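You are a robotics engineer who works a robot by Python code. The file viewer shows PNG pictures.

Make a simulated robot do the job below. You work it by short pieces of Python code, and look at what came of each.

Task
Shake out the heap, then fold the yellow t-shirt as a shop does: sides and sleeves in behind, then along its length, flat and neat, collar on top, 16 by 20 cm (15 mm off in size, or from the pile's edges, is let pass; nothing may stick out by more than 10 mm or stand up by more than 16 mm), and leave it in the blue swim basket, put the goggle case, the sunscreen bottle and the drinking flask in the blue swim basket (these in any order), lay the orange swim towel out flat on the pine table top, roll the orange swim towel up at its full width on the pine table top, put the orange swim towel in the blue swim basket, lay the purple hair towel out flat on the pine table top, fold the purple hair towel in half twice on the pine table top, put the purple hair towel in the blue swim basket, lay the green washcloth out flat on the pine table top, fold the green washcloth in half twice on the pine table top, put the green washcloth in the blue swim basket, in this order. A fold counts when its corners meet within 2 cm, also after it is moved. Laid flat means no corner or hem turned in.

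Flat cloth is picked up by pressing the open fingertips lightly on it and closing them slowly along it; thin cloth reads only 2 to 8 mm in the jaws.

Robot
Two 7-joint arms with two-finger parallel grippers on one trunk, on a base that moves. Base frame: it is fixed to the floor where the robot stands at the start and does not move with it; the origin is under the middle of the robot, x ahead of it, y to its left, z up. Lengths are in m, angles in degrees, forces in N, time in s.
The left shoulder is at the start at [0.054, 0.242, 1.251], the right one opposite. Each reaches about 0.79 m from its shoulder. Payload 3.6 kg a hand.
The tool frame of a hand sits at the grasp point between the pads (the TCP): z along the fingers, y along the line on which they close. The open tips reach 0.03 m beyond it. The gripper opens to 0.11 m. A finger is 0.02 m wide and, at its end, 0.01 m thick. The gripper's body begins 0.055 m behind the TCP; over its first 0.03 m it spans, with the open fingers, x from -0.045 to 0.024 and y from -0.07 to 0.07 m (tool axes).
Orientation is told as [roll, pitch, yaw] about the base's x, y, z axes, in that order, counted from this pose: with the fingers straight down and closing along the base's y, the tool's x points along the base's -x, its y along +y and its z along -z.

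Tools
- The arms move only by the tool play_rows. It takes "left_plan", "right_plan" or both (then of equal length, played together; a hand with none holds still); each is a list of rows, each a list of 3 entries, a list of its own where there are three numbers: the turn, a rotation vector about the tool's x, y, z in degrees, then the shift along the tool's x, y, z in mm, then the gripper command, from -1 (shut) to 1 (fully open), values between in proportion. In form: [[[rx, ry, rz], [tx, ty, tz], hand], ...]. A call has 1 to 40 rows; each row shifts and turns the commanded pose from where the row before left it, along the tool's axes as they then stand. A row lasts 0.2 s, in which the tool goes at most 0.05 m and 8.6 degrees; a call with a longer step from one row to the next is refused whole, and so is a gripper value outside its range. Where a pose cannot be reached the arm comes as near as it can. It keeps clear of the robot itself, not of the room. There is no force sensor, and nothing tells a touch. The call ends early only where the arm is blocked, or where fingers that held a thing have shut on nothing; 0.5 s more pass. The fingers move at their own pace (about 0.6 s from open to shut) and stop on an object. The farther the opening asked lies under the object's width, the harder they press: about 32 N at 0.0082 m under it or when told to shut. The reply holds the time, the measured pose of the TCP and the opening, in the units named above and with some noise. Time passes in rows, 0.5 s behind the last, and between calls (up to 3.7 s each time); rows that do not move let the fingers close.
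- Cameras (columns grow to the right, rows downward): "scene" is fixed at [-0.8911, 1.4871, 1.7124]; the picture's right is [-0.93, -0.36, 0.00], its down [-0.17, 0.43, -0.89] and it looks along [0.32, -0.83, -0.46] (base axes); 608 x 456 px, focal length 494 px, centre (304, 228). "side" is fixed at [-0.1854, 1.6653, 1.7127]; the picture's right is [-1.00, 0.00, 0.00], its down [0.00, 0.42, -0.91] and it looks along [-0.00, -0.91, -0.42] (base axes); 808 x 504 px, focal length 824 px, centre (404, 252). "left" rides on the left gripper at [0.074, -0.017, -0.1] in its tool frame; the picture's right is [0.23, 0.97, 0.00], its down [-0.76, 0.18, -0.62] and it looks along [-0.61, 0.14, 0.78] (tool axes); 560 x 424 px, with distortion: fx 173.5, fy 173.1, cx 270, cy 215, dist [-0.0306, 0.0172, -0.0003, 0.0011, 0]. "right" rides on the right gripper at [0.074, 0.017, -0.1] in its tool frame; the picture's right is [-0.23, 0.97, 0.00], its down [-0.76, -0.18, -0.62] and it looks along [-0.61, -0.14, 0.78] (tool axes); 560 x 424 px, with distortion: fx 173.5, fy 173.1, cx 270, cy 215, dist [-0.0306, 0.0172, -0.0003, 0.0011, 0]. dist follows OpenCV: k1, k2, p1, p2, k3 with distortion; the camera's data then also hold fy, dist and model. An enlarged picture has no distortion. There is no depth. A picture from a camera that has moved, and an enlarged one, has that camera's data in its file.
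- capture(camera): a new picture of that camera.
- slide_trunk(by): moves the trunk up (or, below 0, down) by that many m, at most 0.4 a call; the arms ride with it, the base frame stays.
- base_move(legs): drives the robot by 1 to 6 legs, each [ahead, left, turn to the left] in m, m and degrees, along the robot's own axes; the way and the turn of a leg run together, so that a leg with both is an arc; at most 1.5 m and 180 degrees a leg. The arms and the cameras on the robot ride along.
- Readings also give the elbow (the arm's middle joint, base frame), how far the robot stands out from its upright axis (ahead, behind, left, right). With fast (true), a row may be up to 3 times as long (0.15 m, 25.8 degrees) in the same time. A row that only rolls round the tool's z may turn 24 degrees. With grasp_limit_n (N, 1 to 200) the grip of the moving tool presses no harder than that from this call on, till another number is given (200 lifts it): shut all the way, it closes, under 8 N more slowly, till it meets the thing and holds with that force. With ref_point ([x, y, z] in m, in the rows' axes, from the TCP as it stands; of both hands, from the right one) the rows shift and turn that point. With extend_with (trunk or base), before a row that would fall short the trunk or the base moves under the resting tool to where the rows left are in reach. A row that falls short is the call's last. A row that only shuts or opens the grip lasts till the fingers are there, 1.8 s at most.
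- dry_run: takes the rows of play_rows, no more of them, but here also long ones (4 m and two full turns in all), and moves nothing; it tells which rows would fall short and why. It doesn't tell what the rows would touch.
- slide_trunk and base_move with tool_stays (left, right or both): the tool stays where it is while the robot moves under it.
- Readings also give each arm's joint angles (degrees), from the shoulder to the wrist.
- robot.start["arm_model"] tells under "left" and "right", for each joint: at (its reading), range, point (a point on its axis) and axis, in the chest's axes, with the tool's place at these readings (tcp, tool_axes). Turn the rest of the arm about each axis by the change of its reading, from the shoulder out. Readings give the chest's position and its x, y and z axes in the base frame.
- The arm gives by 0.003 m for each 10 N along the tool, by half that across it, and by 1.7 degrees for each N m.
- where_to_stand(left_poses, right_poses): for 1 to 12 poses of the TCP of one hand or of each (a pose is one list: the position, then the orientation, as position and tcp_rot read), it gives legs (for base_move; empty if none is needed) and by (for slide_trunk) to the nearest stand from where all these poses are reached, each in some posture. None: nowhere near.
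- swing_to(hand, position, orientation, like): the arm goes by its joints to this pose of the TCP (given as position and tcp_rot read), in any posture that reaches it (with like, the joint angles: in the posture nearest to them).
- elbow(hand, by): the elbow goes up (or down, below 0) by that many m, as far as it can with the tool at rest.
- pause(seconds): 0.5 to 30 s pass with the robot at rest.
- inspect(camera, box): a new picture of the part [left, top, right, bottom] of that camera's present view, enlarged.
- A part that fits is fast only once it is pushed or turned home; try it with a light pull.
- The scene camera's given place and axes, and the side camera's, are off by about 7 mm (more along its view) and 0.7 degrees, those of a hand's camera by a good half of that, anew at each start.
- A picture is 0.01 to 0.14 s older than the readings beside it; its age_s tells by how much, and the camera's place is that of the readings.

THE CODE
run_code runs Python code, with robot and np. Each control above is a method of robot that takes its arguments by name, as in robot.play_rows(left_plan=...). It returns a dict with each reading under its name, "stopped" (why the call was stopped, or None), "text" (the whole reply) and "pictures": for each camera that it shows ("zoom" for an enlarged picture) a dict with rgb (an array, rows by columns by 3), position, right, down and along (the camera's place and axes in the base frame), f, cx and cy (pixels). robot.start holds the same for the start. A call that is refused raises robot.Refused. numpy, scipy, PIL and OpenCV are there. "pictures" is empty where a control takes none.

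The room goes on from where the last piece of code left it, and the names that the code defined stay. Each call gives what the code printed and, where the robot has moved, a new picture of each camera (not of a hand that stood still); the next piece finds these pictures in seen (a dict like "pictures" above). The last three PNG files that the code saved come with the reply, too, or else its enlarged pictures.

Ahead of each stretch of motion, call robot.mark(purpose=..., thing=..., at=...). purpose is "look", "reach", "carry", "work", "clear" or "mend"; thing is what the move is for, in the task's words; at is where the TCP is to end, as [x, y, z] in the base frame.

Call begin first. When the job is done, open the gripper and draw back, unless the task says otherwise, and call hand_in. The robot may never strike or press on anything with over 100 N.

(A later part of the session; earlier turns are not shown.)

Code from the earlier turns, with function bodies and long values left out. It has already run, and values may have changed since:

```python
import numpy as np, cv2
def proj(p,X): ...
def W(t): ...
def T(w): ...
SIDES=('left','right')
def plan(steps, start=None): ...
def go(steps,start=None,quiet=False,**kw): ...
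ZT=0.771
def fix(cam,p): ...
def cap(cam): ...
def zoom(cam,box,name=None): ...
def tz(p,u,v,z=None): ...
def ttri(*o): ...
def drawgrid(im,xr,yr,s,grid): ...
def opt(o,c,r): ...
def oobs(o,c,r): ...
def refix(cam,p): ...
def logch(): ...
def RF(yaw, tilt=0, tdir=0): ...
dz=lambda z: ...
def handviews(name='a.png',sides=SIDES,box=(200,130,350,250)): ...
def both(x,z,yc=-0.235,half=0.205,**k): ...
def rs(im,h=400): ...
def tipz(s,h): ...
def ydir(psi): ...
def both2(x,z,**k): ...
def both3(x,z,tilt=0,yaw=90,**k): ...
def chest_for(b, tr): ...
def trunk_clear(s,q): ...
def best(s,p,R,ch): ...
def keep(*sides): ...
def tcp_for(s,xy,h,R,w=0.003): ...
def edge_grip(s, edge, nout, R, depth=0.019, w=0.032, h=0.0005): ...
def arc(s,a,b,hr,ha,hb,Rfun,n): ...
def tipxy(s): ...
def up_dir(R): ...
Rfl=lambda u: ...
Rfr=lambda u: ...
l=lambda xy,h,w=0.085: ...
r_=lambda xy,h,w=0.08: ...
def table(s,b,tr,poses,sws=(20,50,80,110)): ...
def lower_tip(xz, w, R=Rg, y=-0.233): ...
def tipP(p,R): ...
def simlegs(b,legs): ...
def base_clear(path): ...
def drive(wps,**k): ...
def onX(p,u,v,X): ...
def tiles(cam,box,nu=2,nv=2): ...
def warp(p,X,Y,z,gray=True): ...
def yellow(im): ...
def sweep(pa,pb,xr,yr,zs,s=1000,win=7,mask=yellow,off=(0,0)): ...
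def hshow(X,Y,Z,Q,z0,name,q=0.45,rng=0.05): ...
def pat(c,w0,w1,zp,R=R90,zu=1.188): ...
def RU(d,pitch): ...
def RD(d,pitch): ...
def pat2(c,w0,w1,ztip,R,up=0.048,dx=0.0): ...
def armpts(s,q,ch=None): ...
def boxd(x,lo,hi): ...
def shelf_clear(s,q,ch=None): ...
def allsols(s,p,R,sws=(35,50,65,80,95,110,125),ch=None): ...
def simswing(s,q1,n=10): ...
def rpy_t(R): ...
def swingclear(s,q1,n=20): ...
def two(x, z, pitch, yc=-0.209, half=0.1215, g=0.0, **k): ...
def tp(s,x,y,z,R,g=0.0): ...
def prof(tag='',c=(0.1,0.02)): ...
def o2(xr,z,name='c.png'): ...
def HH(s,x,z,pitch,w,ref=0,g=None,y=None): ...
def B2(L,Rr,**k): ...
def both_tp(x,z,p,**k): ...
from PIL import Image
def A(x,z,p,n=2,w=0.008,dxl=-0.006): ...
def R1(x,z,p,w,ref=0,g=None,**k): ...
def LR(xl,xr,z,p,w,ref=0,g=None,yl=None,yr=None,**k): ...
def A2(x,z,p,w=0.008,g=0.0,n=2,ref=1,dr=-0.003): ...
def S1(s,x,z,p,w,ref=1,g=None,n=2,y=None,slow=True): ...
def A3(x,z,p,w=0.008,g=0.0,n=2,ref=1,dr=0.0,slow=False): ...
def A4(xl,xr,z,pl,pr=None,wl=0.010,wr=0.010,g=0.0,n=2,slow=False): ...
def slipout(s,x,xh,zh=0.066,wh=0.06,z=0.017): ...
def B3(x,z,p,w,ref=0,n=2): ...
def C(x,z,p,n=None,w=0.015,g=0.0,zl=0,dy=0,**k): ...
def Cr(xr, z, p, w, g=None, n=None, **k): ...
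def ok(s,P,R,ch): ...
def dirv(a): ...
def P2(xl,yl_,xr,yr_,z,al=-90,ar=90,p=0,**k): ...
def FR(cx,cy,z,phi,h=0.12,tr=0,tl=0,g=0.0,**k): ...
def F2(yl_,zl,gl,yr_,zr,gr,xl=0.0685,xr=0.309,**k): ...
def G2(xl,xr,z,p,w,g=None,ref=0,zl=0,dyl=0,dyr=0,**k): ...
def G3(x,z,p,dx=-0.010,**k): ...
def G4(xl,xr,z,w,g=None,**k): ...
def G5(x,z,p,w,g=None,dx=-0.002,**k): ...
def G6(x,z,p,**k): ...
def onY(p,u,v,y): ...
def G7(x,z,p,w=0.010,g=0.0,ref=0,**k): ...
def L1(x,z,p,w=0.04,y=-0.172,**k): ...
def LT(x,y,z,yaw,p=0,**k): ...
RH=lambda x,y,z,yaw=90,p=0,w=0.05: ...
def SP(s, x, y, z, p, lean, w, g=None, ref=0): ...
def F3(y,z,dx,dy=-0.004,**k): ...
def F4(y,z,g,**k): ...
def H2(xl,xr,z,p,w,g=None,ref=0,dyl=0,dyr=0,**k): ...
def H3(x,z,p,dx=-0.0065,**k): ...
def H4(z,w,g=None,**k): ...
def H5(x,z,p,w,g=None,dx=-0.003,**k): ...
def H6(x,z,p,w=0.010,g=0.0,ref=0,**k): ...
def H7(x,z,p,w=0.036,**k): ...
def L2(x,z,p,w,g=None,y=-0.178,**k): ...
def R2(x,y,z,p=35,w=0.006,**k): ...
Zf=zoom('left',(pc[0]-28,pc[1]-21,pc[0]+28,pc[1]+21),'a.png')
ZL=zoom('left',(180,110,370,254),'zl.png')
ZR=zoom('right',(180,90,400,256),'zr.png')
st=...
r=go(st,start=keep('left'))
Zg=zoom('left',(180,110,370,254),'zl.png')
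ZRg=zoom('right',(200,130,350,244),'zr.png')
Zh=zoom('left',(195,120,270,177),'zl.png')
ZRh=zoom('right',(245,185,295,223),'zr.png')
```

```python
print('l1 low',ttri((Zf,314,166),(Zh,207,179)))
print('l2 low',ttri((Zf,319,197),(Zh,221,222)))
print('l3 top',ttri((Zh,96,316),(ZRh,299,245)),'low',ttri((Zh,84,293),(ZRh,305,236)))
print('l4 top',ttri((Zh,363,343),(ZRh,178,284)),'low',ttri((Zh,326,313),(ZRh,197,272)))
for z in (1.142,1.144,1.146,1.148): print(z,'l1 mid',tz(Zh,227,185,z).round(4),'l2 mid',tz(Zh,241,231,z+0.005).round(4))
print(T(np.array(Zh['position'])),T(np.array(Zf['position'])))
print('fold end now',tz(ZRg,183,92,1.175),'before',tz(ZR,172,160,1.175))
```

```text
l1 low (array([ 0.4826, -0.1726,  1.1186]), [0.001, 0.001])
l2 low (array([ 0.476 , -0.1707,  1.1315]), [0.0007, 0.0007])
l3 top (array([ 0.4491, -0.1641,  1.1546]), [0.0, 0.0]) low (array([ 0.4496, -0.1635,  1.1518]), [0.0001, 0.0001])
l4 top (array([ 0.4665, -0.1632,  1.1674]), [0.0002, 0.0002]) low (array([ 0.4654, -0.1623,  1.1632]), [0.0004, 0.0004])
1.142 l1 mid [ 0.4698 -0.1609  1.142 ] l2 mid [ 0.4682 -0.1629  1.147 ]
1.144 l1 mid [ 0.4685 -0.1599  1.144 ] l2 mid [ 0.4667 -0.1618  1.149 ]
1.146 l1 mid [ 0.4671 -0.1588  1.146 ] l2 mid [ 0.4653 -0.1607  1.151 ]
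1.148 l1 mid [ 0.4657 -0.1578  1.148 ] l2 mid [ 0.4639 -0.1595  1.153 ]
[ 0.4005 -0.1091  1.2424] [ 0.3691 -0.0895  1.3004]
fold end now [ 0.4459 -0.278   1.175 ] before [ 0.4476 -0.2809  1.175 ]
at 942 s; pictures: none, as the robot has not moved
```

```python
import linecache
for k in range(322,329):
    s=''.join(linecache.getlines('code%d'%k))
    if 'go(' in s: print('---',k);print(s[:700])
robot.mark(purpose='mend',thing='green washcloth',at=[float(v) for v in W(np.array([0.44,-0.178,1.205]))])
st=[L2(0.497,1.182,44,0.006,y=-0.195,n=3),L2(0.468,1.188,36,0.016,y=-0.186,slow=True,n=3),L2(0.443,1.174,30,0.027,y=-0.178,slow=True,n=3)]
r=go(st,start=keep('left'))
print(r.get('stopped'))
Zi=zoom('left',(220,120,330,204),'zl.png')
ZRi=zoom('right',(235,170,315,231),'zr.png')
```

```text
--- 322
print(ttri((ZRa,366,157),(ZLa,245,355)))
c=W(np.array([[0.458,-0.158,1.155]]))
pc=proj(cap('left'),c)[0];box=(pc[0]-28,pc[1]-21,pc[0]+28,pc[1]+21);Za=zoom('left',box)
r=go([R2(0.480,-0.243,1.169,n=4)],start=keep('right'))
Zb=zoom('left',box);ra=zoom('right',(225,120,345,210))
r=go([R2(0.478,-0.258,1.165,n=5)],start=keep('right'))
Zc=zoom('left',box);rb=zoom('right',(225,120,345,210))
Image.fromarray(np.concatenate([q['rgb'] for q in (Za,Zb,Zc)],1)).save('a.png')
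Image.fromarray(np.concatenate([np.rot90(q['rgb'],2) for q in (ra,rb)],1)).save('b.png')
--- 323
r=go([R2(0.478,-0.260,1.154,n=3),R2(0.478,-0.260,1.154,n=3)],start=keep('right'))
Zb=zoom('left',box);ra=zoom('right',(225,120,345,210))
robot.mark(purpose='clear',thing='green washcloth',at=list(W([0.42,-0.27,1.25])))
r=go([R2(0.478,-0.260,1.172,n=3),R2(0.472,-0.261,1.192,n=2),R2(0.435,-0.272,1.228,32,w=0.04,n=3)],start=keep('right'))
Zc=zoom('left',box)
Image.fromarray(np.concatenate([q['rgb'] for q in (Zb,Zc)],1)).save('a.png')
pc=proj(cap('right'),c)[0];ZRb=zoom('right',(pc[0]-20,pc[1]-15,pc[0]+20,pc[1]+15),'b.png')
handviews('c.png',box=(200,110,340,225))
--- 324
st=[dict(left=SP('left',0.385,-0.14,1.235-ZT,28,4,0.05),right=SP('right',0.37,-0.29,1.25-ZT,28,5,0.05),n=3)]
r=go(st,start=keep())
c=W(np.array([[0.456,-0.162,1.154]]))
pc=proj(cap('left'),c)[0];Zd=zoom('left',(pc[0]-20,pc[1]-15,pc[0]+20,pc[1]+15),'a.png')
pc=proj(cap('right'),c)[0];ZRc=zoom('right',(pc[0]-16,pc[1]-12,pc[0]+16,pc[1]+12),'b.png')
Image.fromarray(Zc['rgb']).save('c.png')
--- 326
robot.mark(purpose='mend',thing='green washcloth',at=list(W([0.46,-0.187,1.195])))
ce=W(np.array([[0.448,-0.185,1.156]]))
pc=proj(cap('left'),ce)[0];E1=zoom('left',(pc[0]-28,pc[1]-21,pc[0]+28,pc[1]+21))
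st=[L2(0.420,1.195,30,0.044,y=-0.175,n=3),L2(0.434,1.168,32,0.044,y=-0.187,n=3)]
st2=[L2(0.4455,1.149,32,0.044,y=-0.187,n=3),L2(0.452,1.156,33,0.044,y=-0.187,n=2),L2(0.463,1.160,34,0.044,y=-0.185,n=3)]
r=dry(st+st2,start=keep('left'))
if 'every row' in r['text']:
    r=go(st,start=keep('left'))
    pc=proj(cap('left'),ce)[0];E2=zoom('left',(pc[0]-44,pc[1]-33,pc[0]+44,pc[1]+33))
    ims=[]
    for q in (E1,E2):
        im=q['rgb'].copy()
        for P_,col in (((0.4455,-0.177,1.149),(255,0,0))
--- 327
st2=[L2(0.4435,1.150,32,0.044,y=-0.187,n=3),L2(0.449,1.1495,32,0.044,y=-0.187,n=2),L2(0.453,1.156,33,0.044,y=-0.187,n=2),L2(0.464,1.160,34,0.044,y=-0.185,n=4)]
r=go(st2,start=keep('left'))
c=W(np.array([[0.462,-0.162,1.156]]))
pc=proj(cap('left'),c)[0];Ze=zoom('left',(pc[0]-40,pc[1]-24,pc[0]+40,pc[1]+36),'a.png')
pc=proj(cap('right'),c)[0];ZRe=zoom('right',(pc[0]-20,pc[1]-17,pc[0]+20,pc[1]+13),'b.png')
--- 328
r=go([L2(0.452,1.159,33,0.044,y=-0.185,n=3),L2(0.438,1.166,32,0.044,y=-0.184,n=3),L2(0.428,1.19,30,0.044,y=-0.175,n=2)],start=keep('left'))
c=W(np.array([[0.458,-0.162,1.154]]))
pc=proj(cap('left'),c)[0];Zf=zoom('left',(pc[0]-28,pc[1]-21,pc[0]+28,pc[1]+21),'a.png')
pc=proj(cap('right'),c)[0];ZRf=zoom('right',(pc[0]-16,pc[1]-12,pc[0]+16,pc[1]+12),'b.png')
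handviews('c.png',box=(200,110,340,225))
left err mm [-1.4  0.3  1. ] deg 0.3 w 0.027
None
at 944 s; pictures: scene, left, side, zl.png, zr.png
```

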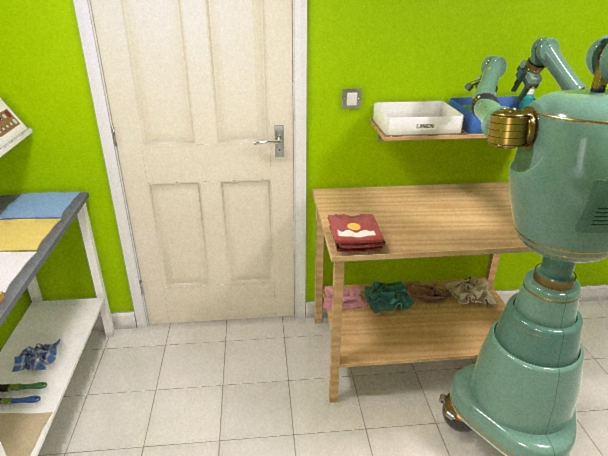

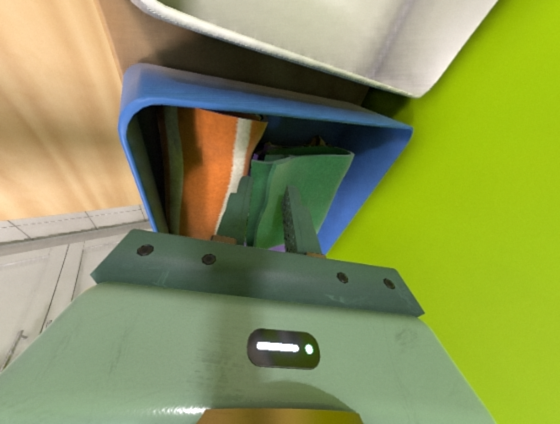

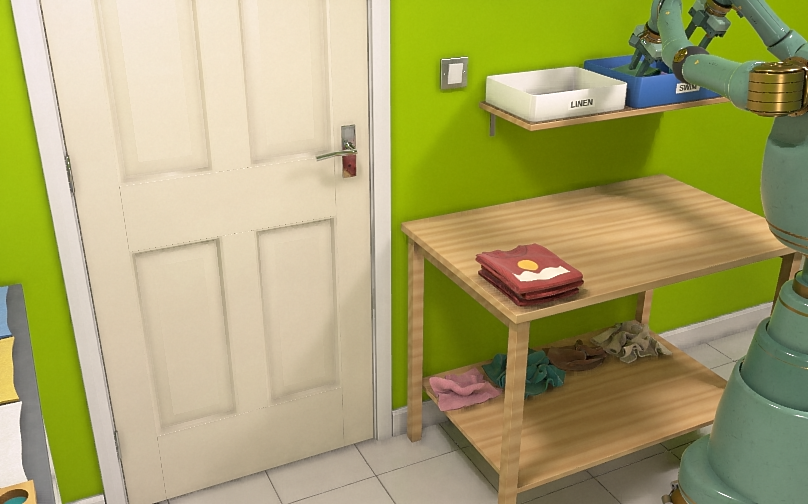

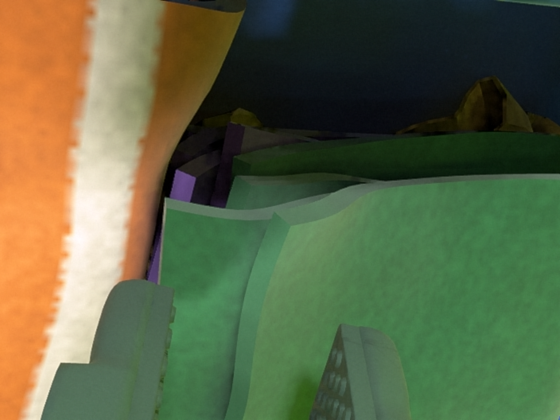

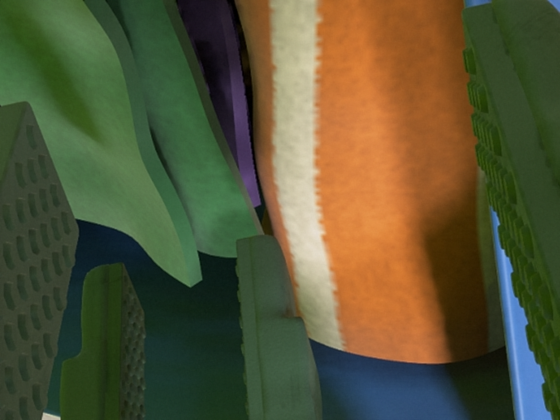

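```python
print('l4 top',ttri((Zi,291,227),(ZRi,191,288)),'low',ttri((Zi,274,212),(ZRi,203,277)))
print('l3 low',tz(Zi,165,198,1.1515).round(4),'top',tz(Zi,166,209,1.1546).round(4))
print('l2 low',tz(Zi,235,175,1.147).round(4),'l1 low',tz(Zi,234,155,1.142).round(4))
for v in (230,260,280): print('l3 edge',tz(Zi,164-(v-209)*0.06,v,1.155).round(4))
for uv in ((262,290),(250,340),(245,400)): print('l4 edge',tz(Zi,*uv,1.168).round(4))
st2=[L2(0.4435,1.150,30,0.027,y=-0.178,n=4),L2(0.449,1.1495,30,0.027,y=-0.178,n=2),L2(0.462,1.151,31,0.027,y=-0.177,n=5)]
r=robot.dry_run(left_plan=plan(st2,keep('left'))[0]['left']);print(r['text'][:300])
```

```text
l4 top (array([ 0.4644, -0.1607,  1.1677]), [0.0004, 0.0004]) low (array([ 0.4635, -0.1605,  1.1627]), [0.0005, 0.0005])
l3 low [ 0.4479 -0.1633  1.1515] top [ 0.4467 -0.1637  1.1546]
l2 low [ 0.4646 -0.1615  1.147 ] l1 low [ 0.4667 -0.16    1.142 ]
l3 edge [ 0.4465 -0.1677  1.155 ]
l3 edge [ 0.4472 -0.1739  1.155 ]
l3 edge [ 0.4477 -0.1782  1.155 ]
l4 edge [ 0.462  -0.1735  1.168 ]
l4 edge [ 0.4623 -0.1849  1.168 ]
l4 edge [ 0.4651 -0.2006  1.168 ]
every row is in reach
at 944 s; pictures: scene, side
```

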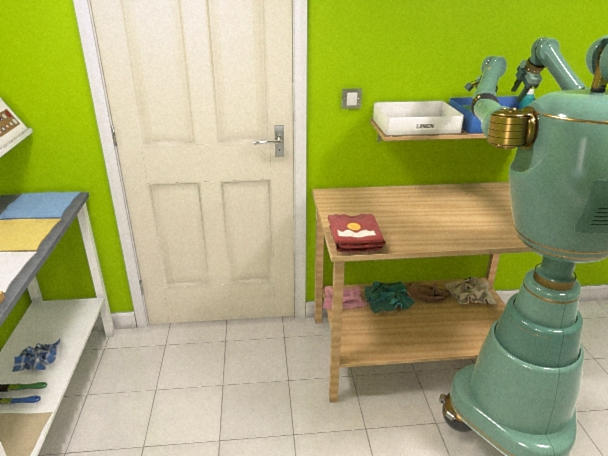

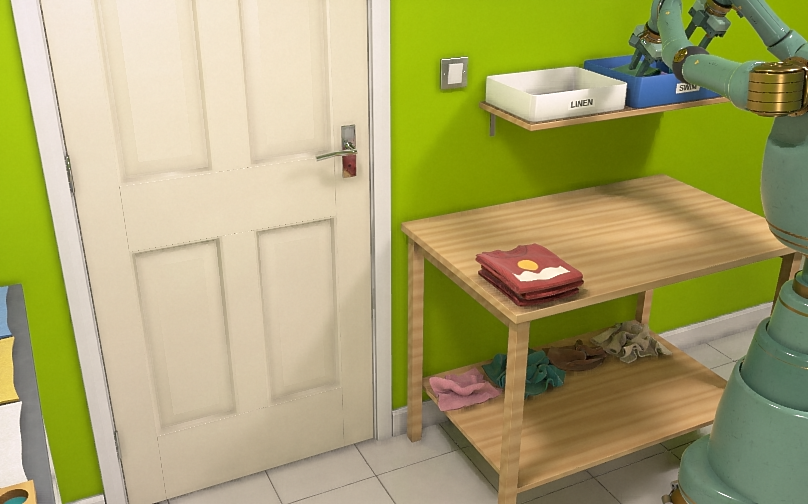

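```python
robot.mark(purpose='mend',thing='green washcloth',at=[float(v) for v in W(np.array([0.458,-0.186,1.185]))])
st2=[L2(0.4435,1.150,30,0.027,y=-0.186,n=4),L2(0.449,1.1495,30,0.027,y=-0.186,n=2),L2(0.455,1.1525,30,0.0235,y=-0.186,n=3,slow=True),L2(0.465,1.154,31,0.020,y=-0.185,n=4,slow=True)]
r=robot.dry_run(left_plan=plan(st2,keep('left'))[0]['left']);print(r['text'][:300])
if 'every row' in r['text']:
    r=go(st2,start=keep('left'))
    print(r.get('stopped'))
    Zj=zoom('left',(220,125,330,209),'zl.png')
    ZRj=zoom('right',(215,145,325,229),'zr.png')
```

```text
every row is in reach
left err mm [-2.   0.8  0.3] deg 0.4 w 0.0202
None
at 947 s; pictures: scene, left, side, zl.png, zr.png
```

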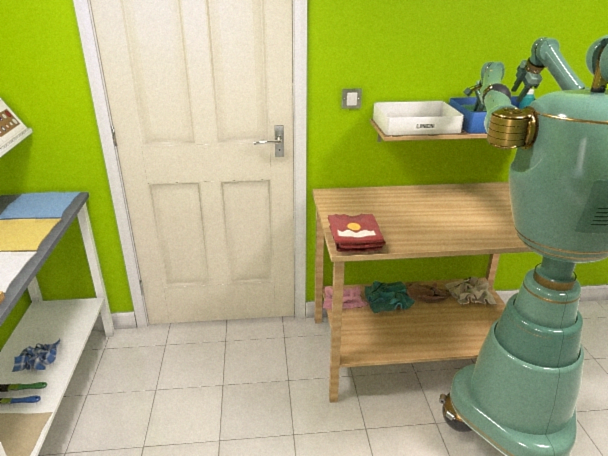

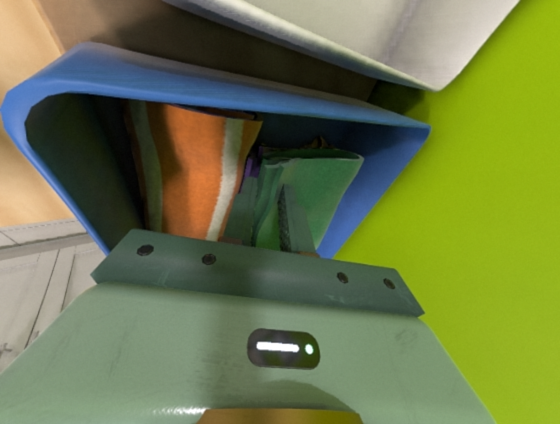

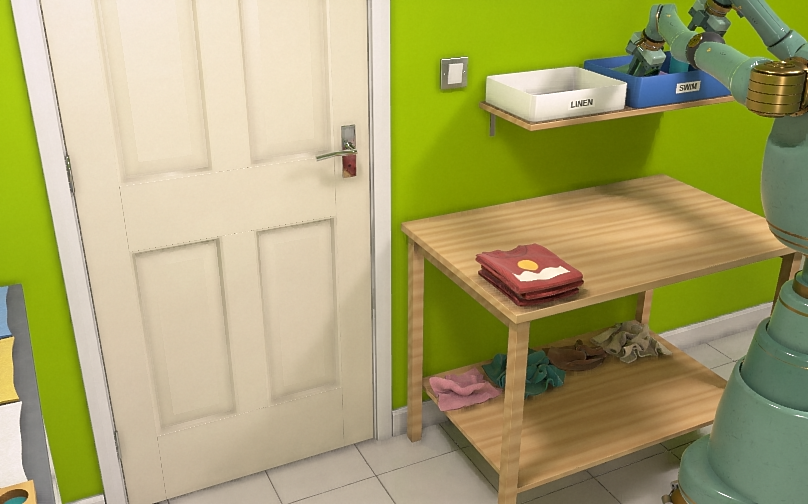

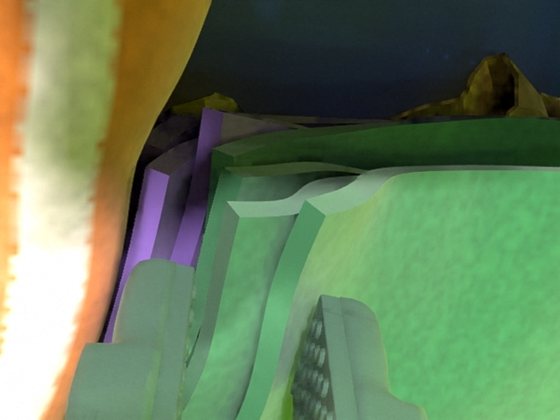

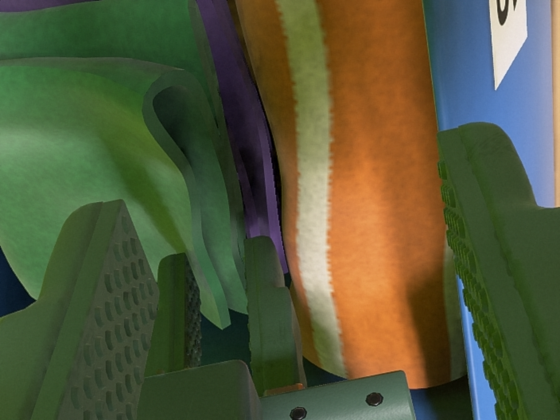

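```python
print('l4 top',ttri((Zj,325,215),(ZRj,221,331)),'low',ttri((Zj,305,201),(ZRj,232,321)))
print('l3 top',ttri((Zj,240,217),(ZRj,245,317)))
print('l3 low',tz(Zj,227,201,1.153).round(4))
print('l2 low',tz(Zj,226,168,1.147).round(4),'l1 low',tz(Zj,212,151,1.142).round(4))
print('fold end now',tz(ZRj,165,76,1.175).round(4),'before',tz(ZR,172,160,1.175).round(4))
print('l3 edge mid',tz(ZRj,218,150,1.156).round(4),tz(ZRj,235,220,1.156).round(4))
Zk=zoom('left',(180,110,380,262),'zl.png')
ZRk=zoom('right',(180,90,400,256),'zr.png')
```

```text
l4 top (array([ 0.4749, -0.1581,  1.1653]), [0.0001, 0.0001]) low (array([ 0.4737, -0.1584,  1.1599]), [0.0007, 0.0007])
l3 top (array([ 0.4653, -0.1619,  1.1588]), [0.0011, 0.0011])
l3 low [ 0.465 -0.162  1.153]
l2 low [ 0.4676 -0.1597  1.147 ] l1 low [ 0.4675 -0.1593  1.142 ]
fold end now [ 0.4516 -0.27    1.175 ] before [ 0.4476 -0.2809  1.175 ]
l3 edge mid [ 0.4569 -0.2337  1.156 ] [ 0.4591 -0.2057  1.156 ]
at 947 s; pictures: zl.png, zr.png
```

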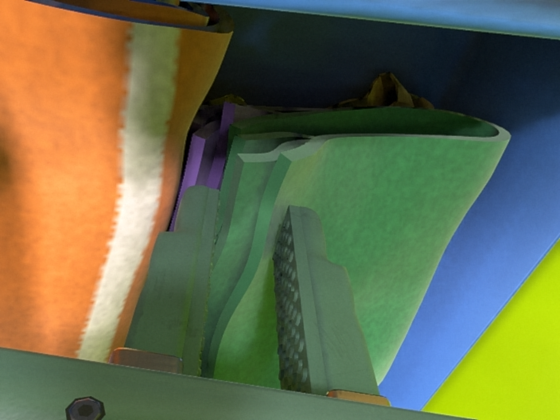

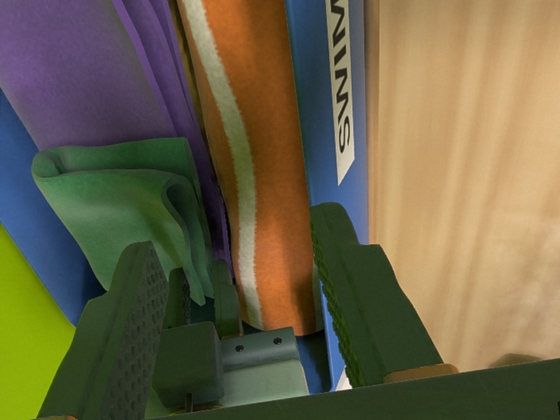

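```python
st3=[L2(0.470,1.157,32,0.020,y=-0.185,n=3),L2(0.470,1.157,32,0.020,y=-0.185,n=3)]
st4=[L2(0.468,1.157,33,0.034,y=-0.185,n=3,slow=True),L2(0.454,1.160,32,0.038,y=-0.185,n=5,slow=True),L2(0.438,1.168,31,0.044,y=-0.184,n=3,slow=True),L2(0.420,1.20,30,0.05,y=-0.172,n=3,slow=True)]
r=robot.dry_run(left_plan=plan(st3+st4,keep('left'))[0]['left']);print(r['text'][:300])
if 'every row' in r['text']:
    r=go(st3,start=keep('left'))
    robot.mark(purpose='clear',thing='green washcloth',at=[float(v) for v in W(np.array([0.427,-0.172,1.238]))])
    r=go(st4,start=keep('left'))
    print(r.get('stopped'))
    c=W(np.array([[0.462,-0.162,1.154]]))
    pc=proj(cap('left'),c)[0];Zm=zoom('left',(pc[0]-28,pc[1]-21,pc[0]+28,pc[1]+21),'a.png')
    pc=proj(cap('right'),c)[0];ZRm=zoom('right',(pc[0]-16,pc[1]-12,pc[0]+16,pc[1]+12),'b.png')
    handviews('c.png',box=(200,110,340,225))
```

```text
left hand would fall short: row 7 (row 7: the arm is stretched; short by 0.003 m and 0.0 degrees; another posture of the arm reaches the last pose; with extend_with the robot looks for a place from which the rows are in reach)
at 947 s; pictures: scene, side
```

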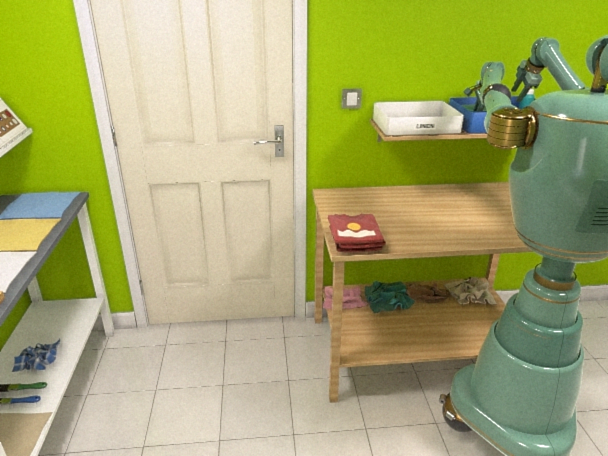

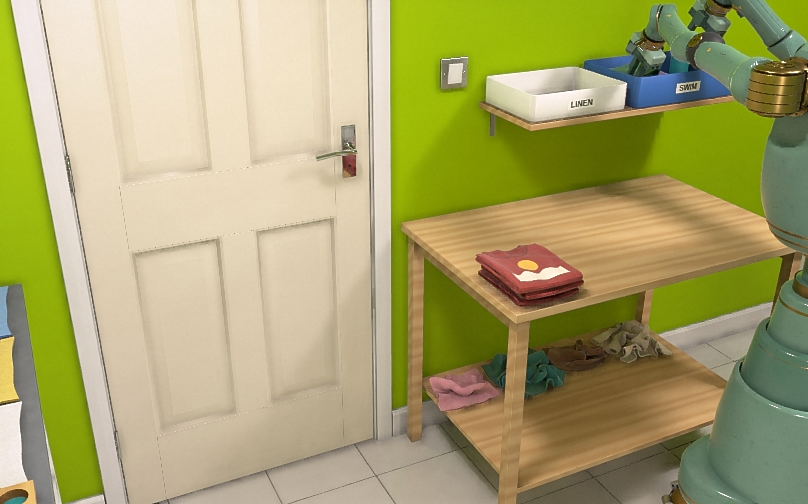

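```python
st3=[L2(0.470,1.157,33.5,0.020,y=-0.185,n=3),L2(0.470,1.157,33.5,0.020,y=-0.185,n=3)]
st4=[L2(0.468,1.157,36,0.032,y=-0.185,n=3,slow=True),L2(0.454,1.160,34,0.038,y=-0.185,n=5,slow=True),L2(0.438,1.168,32,0.044,y=-0.184,n=3,slow=True),L2(0.420,1.20,30,0.05,y=-0.172,n=3,slow=True)]
r=robot.dry_run(left_plan=plan(st3+st4,keep('left'))[0]['left']);print(r['text'][:300])
if 'every row' in r['text']:
    r=go(st3,start=keep('left'))
    robot.mark(purpose='clear',thing='green washcloth',at=[float(v) for v in W(np.array([0.427,-0.172,1.238]))])
    r=go(st4,start=keep('left'))
    print(r.get('stopped'))
    c=W(np.array([[0.462,-0.162,1.154]]))
    pc=proj(cap('left'),c)[0];Zm=zoom('left',(pc[0]-28,pc[1]-21,pc[0]+28,pc[1]+21),'a.png')
    pc=proj(cap('right'),c)[0];ZRm=zoom('right',(pc[0]-16,pc[1]-12,pc[0]+16,pc[1]+12),'b.png')
    handviews('c.png',box=(200,110,340,225))
```

```text
every row is in reach
left err mm [-1.2  0.4  0.6] deg 0.2 w 0.0202
left err mm [-1.1  1.4  1. ] deg 0.2 w 0.0482
None
at 952 s; pictures: scene, left, side, a.png, b.png, c.png
```

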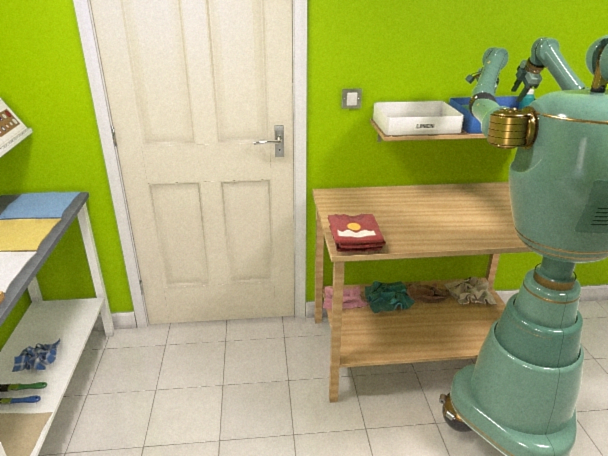

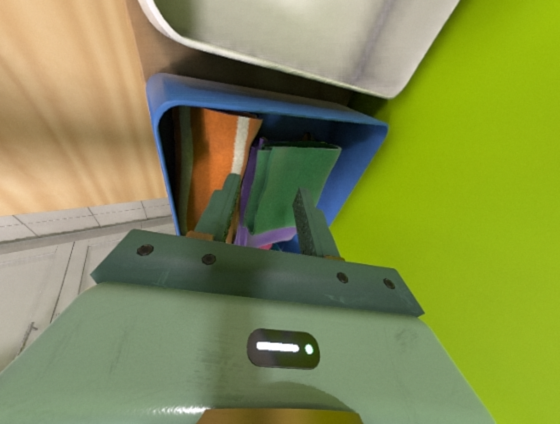

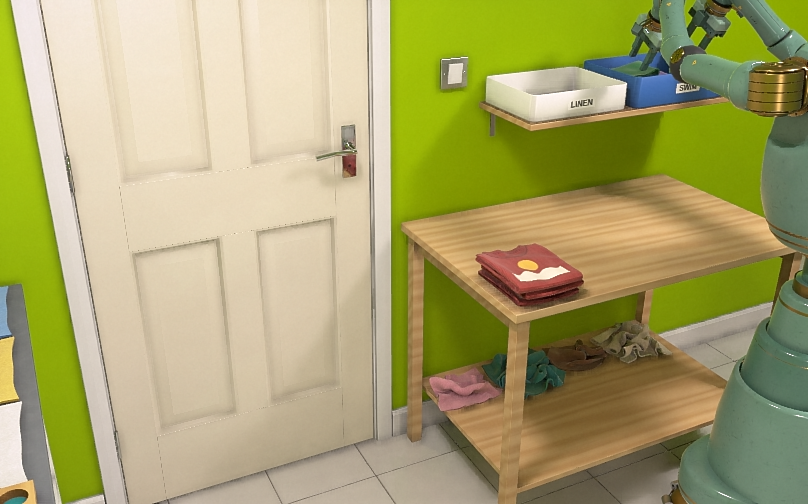

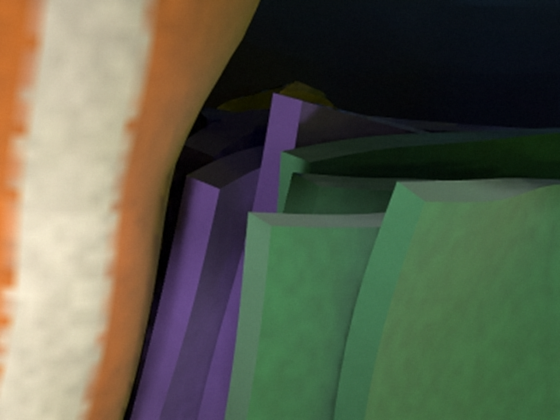

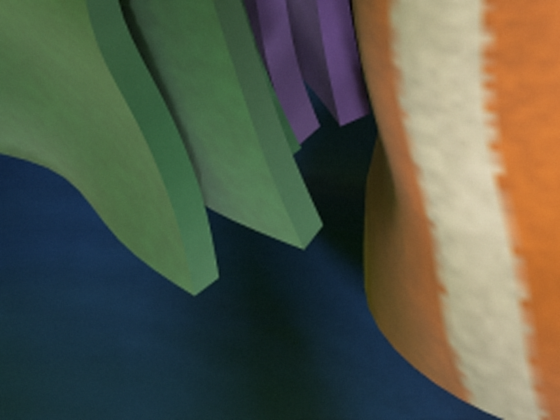

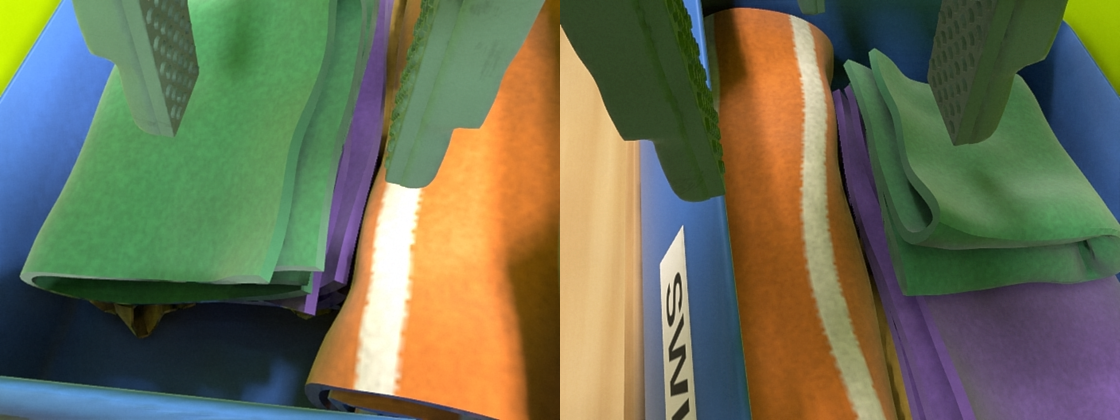

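```python
P={}
for n,a,b in [('l3lo',(248,212),(323,225)),('l3hi',(270,226),(304,249)),('l4lo',(397,181),(219,278)),('l4hi',(420,203),(195,296)),('l1lo',(281,151),(301,149)),
              ('p4lo',(274,92),(320,126)),('p3lo',(189,173),(367,115)),('p3hi',(219,188),(341,126))]:
    x,e=ttri((Zm,*a),(ZRm,*b));P[n]=x;print(n,x.round(4),e)
print('l2lo',tz(Zm,293,174,1.148).round(4),'l1lo',tz(Zm,281,151,1.142).round(4))
```

```text
l3lo [ 0.4568 -0.1618  1.1532] [0.0003, 0.0003]
l3hi [ 0.4574 -0.1614  1.1574] [0.0002, 0.0002]
l4lo [ 0.4707 -0.1554  1.1595] [0.0003, 0.0003]
l4hi [ 0.4716 -0.156   1.1637] [0.0001, 0.0001]
l1lo [ 0.4675 -0.1609  1.1396] [0.0004, 0.0004]
p4lo [ 0.47   -0.1575  1.1313] [0.0006, 0.0006]
p3lo [ 0.4582 -0.1653  1.136 ] [0.0003, 0.0003]
p3hi [ 0.4605 -0.1656  1.1391] [0.0004, 0.0004]
l2lo [ 0.465 -0.16   1.148] l1lo [ 0.4666 -0.16    1.142 ]
at 952 s; pictures: none, as the robot has not moved
```

```python
c=W(np.array([[0.462,-0.162,1.132]]))
pc=proj(cap('left'),c)[0];Zn=zoom('left',(pc[0]-18,pc[1]-13,pc[0]+18,pc[1]+14))
im=(np.clip((Zn['rgb']/255.)**0.5*1.25,0,1)*255).astype(np.uint8);Image.fromarray(im).save('a.png')
pc=proj(cap('right'),c)[0];ZRn=zoom('right',(pc[0]-14,pc[1]-11,pc[0]+14,pc[1]+10))
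im=(np.clip((ZRn['rgb']/255.)**0.5*1.25,0,1)*255).astype(np.uint8);Image.fromarray(im).save('b.png')
```

```text
at 952 s; pictures: a.png, b.png
```

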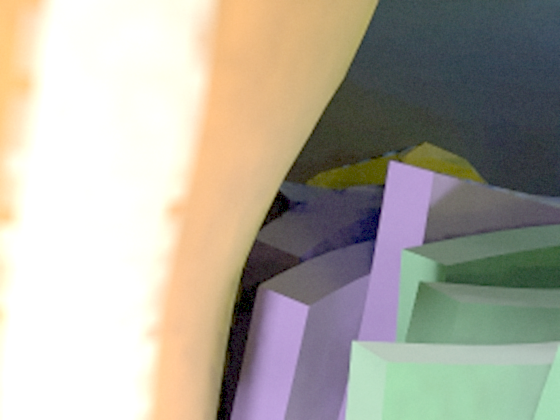

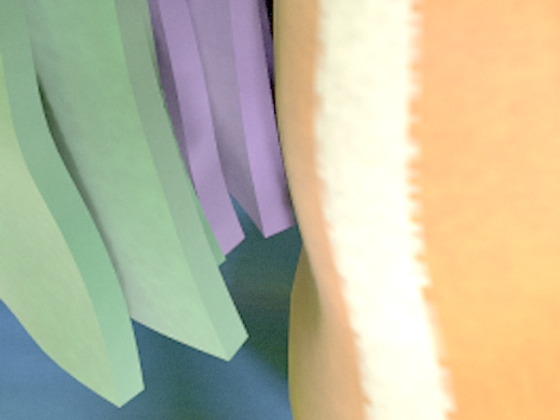

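```python
print('p4',ttri((Zn,388,160),(ZRn,244,235)),'p3',ttri((Zn,260,287),(ZRn,296,224)))
for z in (1.120,1.124,1.128,1.132):
    print(z,'p2',tz(Zn,258,240,z).round(4),'p1',tz(Zn,281,183,z-0.005).round(4))
```

```text
p4 (array([ 0.47  , -0.1577,  1.131 ]), [0.0004, 0.0004]) p3 (array([ 0.4578, -0.1656,  1.1359]), [0.0006, 0.0006])
1.12 p2 [ 0.4661 -0.169   1.12  ] p1 [ 0.4701 -0.1664  1.115 ]
1.124 p2 [ 0.464  -0.1673  1.124 ] p1 [ 0.468  -0.1647  1.119 ]
1.128 p2 [ 0.4619 -0.1656  1.128 ] p1 [ 0.4658 -0.1631  1.123 ]
1.132 p2 [ 0.4597 -0.1638  1.132 ] p1 [ 0.4637 -0.1614  1.127 ]
at 952 s; pictures: none, as the robot has not moved
```

```python
st5=[L2(0.462,1.192,33,0.014,y=-0.166,n=4,slow=True),L2(0.481,1.177,35.5,0.006,y=-0.165,n=3,slow=True),L2(0.481,1.166,35.5,0.006,y=-0.165,n=2),L2(0.481,1.164,35.5,0.006,y=-0.172,n=3),L2(0.481,1.152,35.5,0.006,y=-0.172,n=3),L2(0.481,1.152,35.5,0.006,y=-0.172,n=5)]
r=robot.dry_run(left_plan=plan(st5,keep('left'))[0]['left']);print(r['text'][:300])
if 'every row' in r['text']:
    robot.mark(purpose='mend',thing='green washcloth',at=[float(v) for v in W(np.array([0.466,-0.172,1.178]))])
    r=go(st5,start=keep('left'))
    print(r.get('stopped'))
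    c=W(np.array([[0.468,-0.162,1.146]]))
    pc=proj(cap('left'),c)[0];Zo=zoom('left',(pc[0]-44,pc[1]-33,pc[0]+44,pc[1]+33),'a.png')
    pc=proj(cap('right'),c)[0];ZRo=zoom('right',(pc[0]-20,pc[1]-15,pc[0]+20,pc[1]+15),'b.png')
```

```text
every row is in reach
left err mm [-1.3  1.1  0.8] deg 0.1 w 0.0068
None
at 956 s; pictures: scene, left, side, a.png, b.png
```

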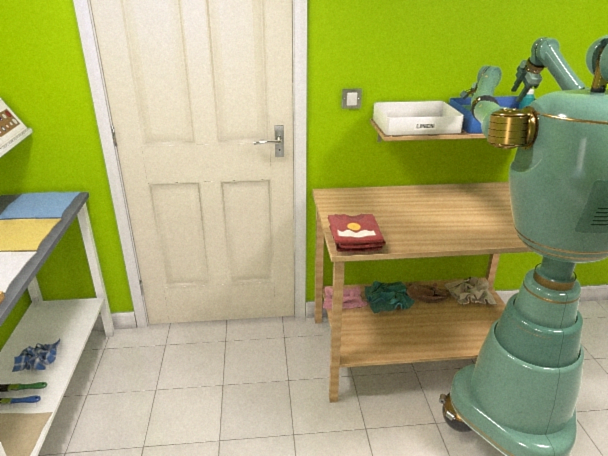

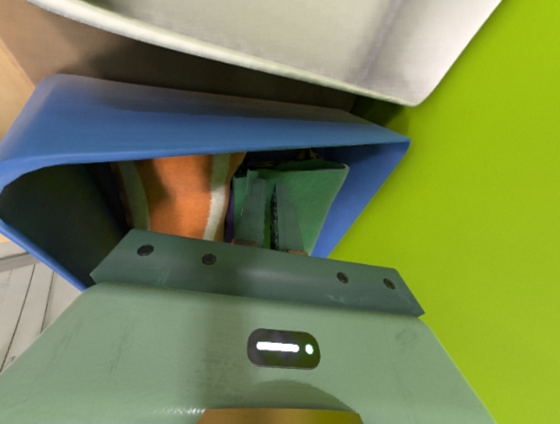

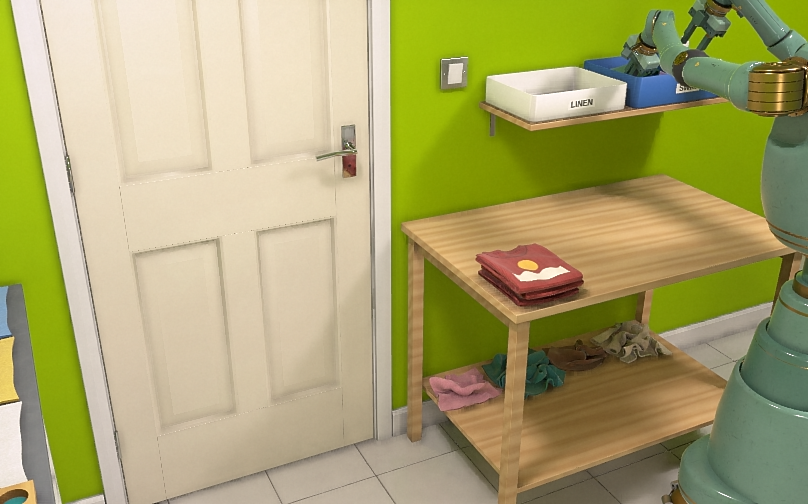

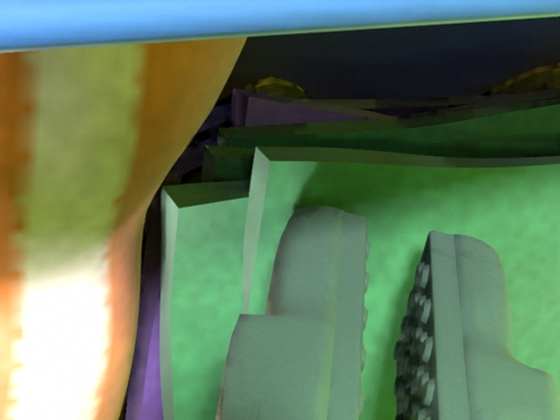

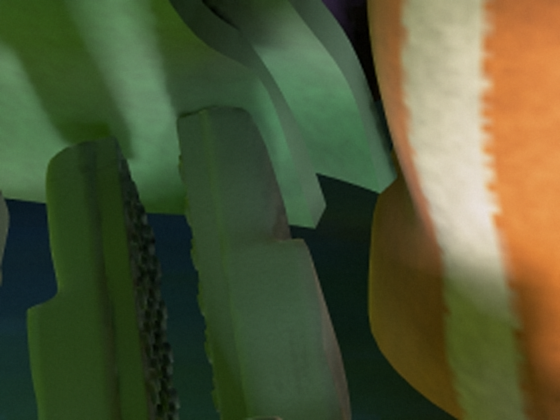

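```python
print('pressed l4hi',ttri((Zo,270,160),(ZRo,314,229)),'l3hi',ttri((Zo,178,207),(ZRo,382,193)))
st6=[L2(0.481,1.174,35.5,0.006,y=-0.172,n=5),L2(0.462,1.194,33,0.016,y=-0.172,n=2,slow=True),L2(0.420,1.205,30,0.05,y=-0.172,n=3,slow=True)]
robot.mark(purpose='clear',thing='green washcloth',at=[float(v) for v in W(np.array([0.427,-0.172,1.243]))])
r=go(st6,start=keep('left'))
print(r.get('stopped'))
c=W(np.array([[0.462,-0.162,1.150]]))
pc=proj(cap('left'),c)[0];Zp=zoom('left',(pc[0]-20,pc[1]-15,pc[0]+20,pc[1]+15))
im=(np.clip((Zp['rgb']/255.)**0.7*1.15,0,1)*255).astype(np.uint8);Image.fromarray(im).save('a.png')
pc=proj(cap('right'),c)[0];ZRp=zoom('right',(pc[0]-16,pc[1]-12,pc[0]+16,pc[1]+12))
im=(np.clip((ZRp['rgb']/255.)**0.7*1.15,0,1)*255).astype(np.uint8);Image.fromarray(im).save('b.png')
handviews('c.png',box=(200,110,340,225))
```

```text
pressed l4hi (array([ 0.4673, -0.1563,  1.1418]), [0.0003, 0.0003]) l3hi (array([ 0.4561, -0.1629,  1.1394]), [0.0004, 0.0004])
left err mm [-1.1  1.3  0.9] deg 0.2 w 0.0497
None
at 959 s; pictures: scene, left, side, a.png, b.png, c.png
```

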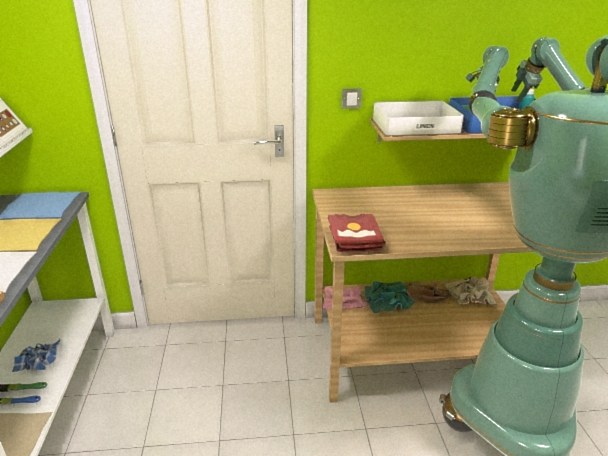

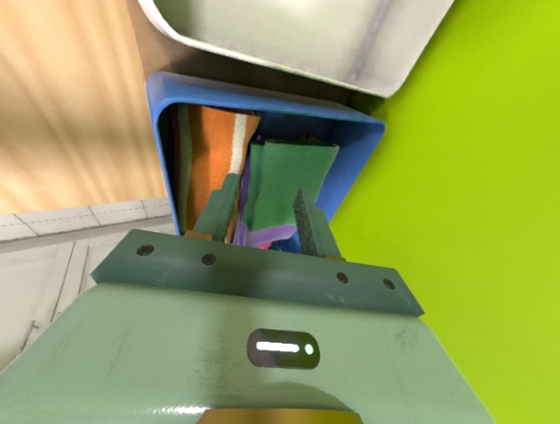

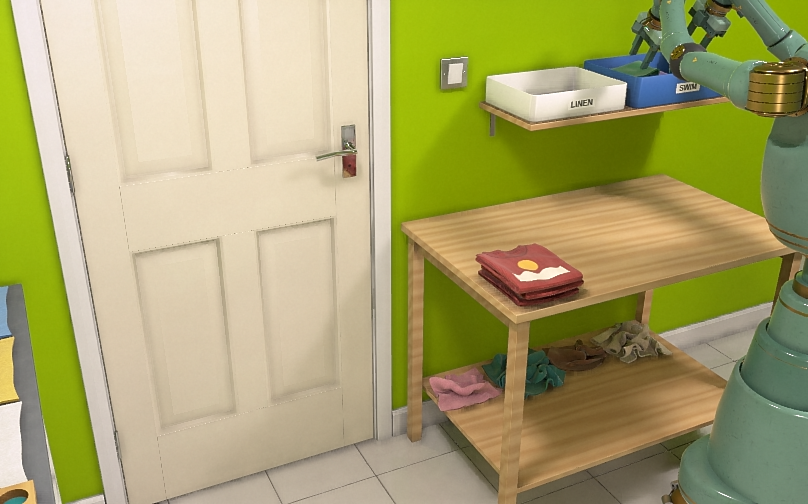

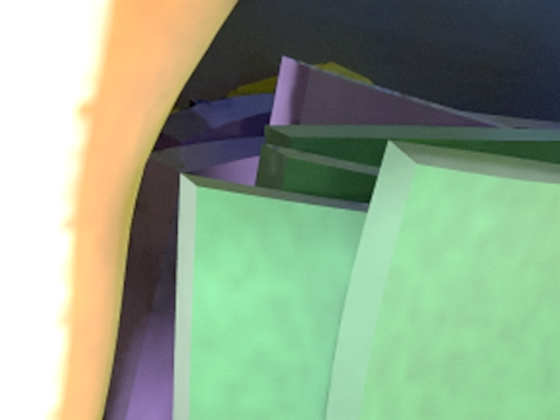

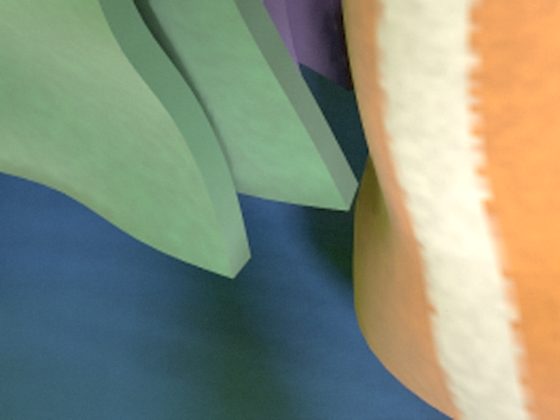

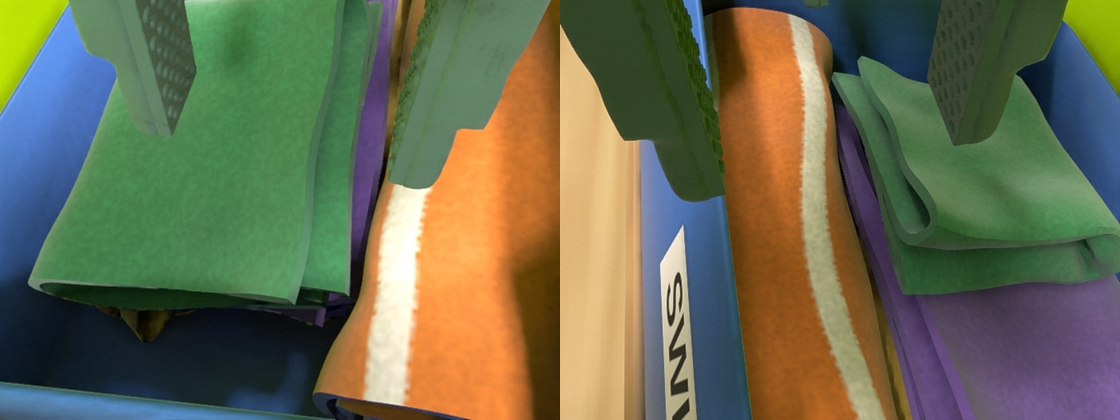

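```python
for n,a,b in [('l3lo',(179,173),(358,183)),('l3hi',(197,187),(347,211)),('l4lo',(387,141),(251,257)),('l4hi',(416,165),(232,278)),('p3?',(152,157),(352,91))]:
    x,e=ttri((Zp,*a),(ZRp,*b));P[n]=x;print(n,x.round(4),e)
for z in (1.130,1.134,1.138):
    print(z,'l1lo',tz(Zp,265,126,z).round(4),'l2lo',tz(Zp,263,143,z+0.005).round(4),'p4lo',tz(Zp,281,56,z-0.007).round(4),'p3',tz(Zp,152,157,z-0.007).round(4),'p2',tz(Zp,165,115,z-0.012).round(4))
pc=proj(cap('left'),W(np.array([[0.464,-0.162,1.13]])))[0];Zq=zoom('left',(pc[0]-14,pc[1]-10,pc[0]+14,pc[1]+11))
im=(np.clip((Zq['rgb']/255.)**0.45*1.3,0,1)*255).astype(np.uint8);Image.fromarray(im).save('a.png')
```

```text
l3lo [ 0.4554 -0.1616  1.1419] [0.0003, 0.0003]
l3hi [ 0.4549 -0.1608  1.1464] [0.0003, 0.0003]
l4lo [ 0.4683 -0.1547  1.1515] [0.0004, 0.0004]
l4hi [ 0.4688 -0.1548  1.1558] [0.0003, 0.0003]
p3? [ 0.4603 -0.166   1.1294] [0.0007, 0.0007]
1.13 l1lo [ 0.4696 -0.1626  1.13  ] l2lo [ 0.4669 -0.162   1.135 ] p4lo [ 0.474  -0.1593  1.123 ] p3 [ 0.4627 -0.1685  1.123 ] p2 [ 0.466  -0.1668  1.118 ]
1.134 l1lo [ 0.4674 -0.161   1.134 ] l2lo [ 0.4646 -0.1604  1.139 ] p4lo [ 0.4717 -0.1578  1.127 ] p3 [ 0.4607 -0.1668  1.127 ] p2 [ 0.464  -0.1651  1.122 ]
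1.138 l1lo [ 0.4651 -0.1594  1.138 ] l2lo [ 0.4624 -0.1587  1.143 ] p4lo [ 0.4695 -0.1562  1.131 ] p3 [ 0.4587 -0.1651  1.131 ] p2 [ 0.4619 -0.1635  1.126 ]
at 959 s; pictures: a.png
```

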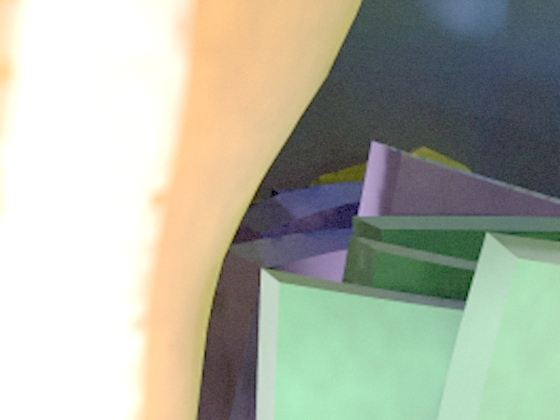

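```python
st7=[dict(left=SP('left',0.375,-0.155,1.255-ZT,28,4,0.07),right=SP('right',0.345,-0.305,1.27-ZT,28,5,0.07),n=3,slow=True),
     dict(left=SP('left',0.21,-0.10,1.28-ZT,30,4,0.11),right=SP('right',0.21,-0.36,1.28-ZT,30,5,0.11),n=6,slow=True)]
rows=plan(st7,keep())[0]
r=robot.dry_run(left_plan=rows['left'],right_plan=rows['right']);print(r['text'][:400])
if 'fall short' not in r['text']:
    robot.mark(purpose='clear',thing='blue swim basket',at=[float(v) for v in W(np.array([0.195,-0.10,1.306]))])
    r=go(st7,start=keep())
    print(r.get('stopped'))
    c=W(np.array([[0.49,-0.305,1.16]]))
    ims=[]
    for s in SIDES:
        pc=proj(cap(s),c)[0];q=zoom(s,(pc[0]-130,pc[1]-98,pc[0]+130,pc[1]+98));ims.append(np.rot90(q['rgb'],1 if s=='left' else 3))
    Image.fromarray(np.concatenate(ims,1)).save('a.png')
    zoom('side',(470,20,740,190),'b.png')
```

```text
every row is in reach
left err mm [-1.6  1.3  0.2] deg 0.2 w 0.1098
right err mm [-1.8  1.8  1.5] deg 0.1 w 0.1102
None
at 961 s; pictures: scene, right, left, side, a.png, b.png
```

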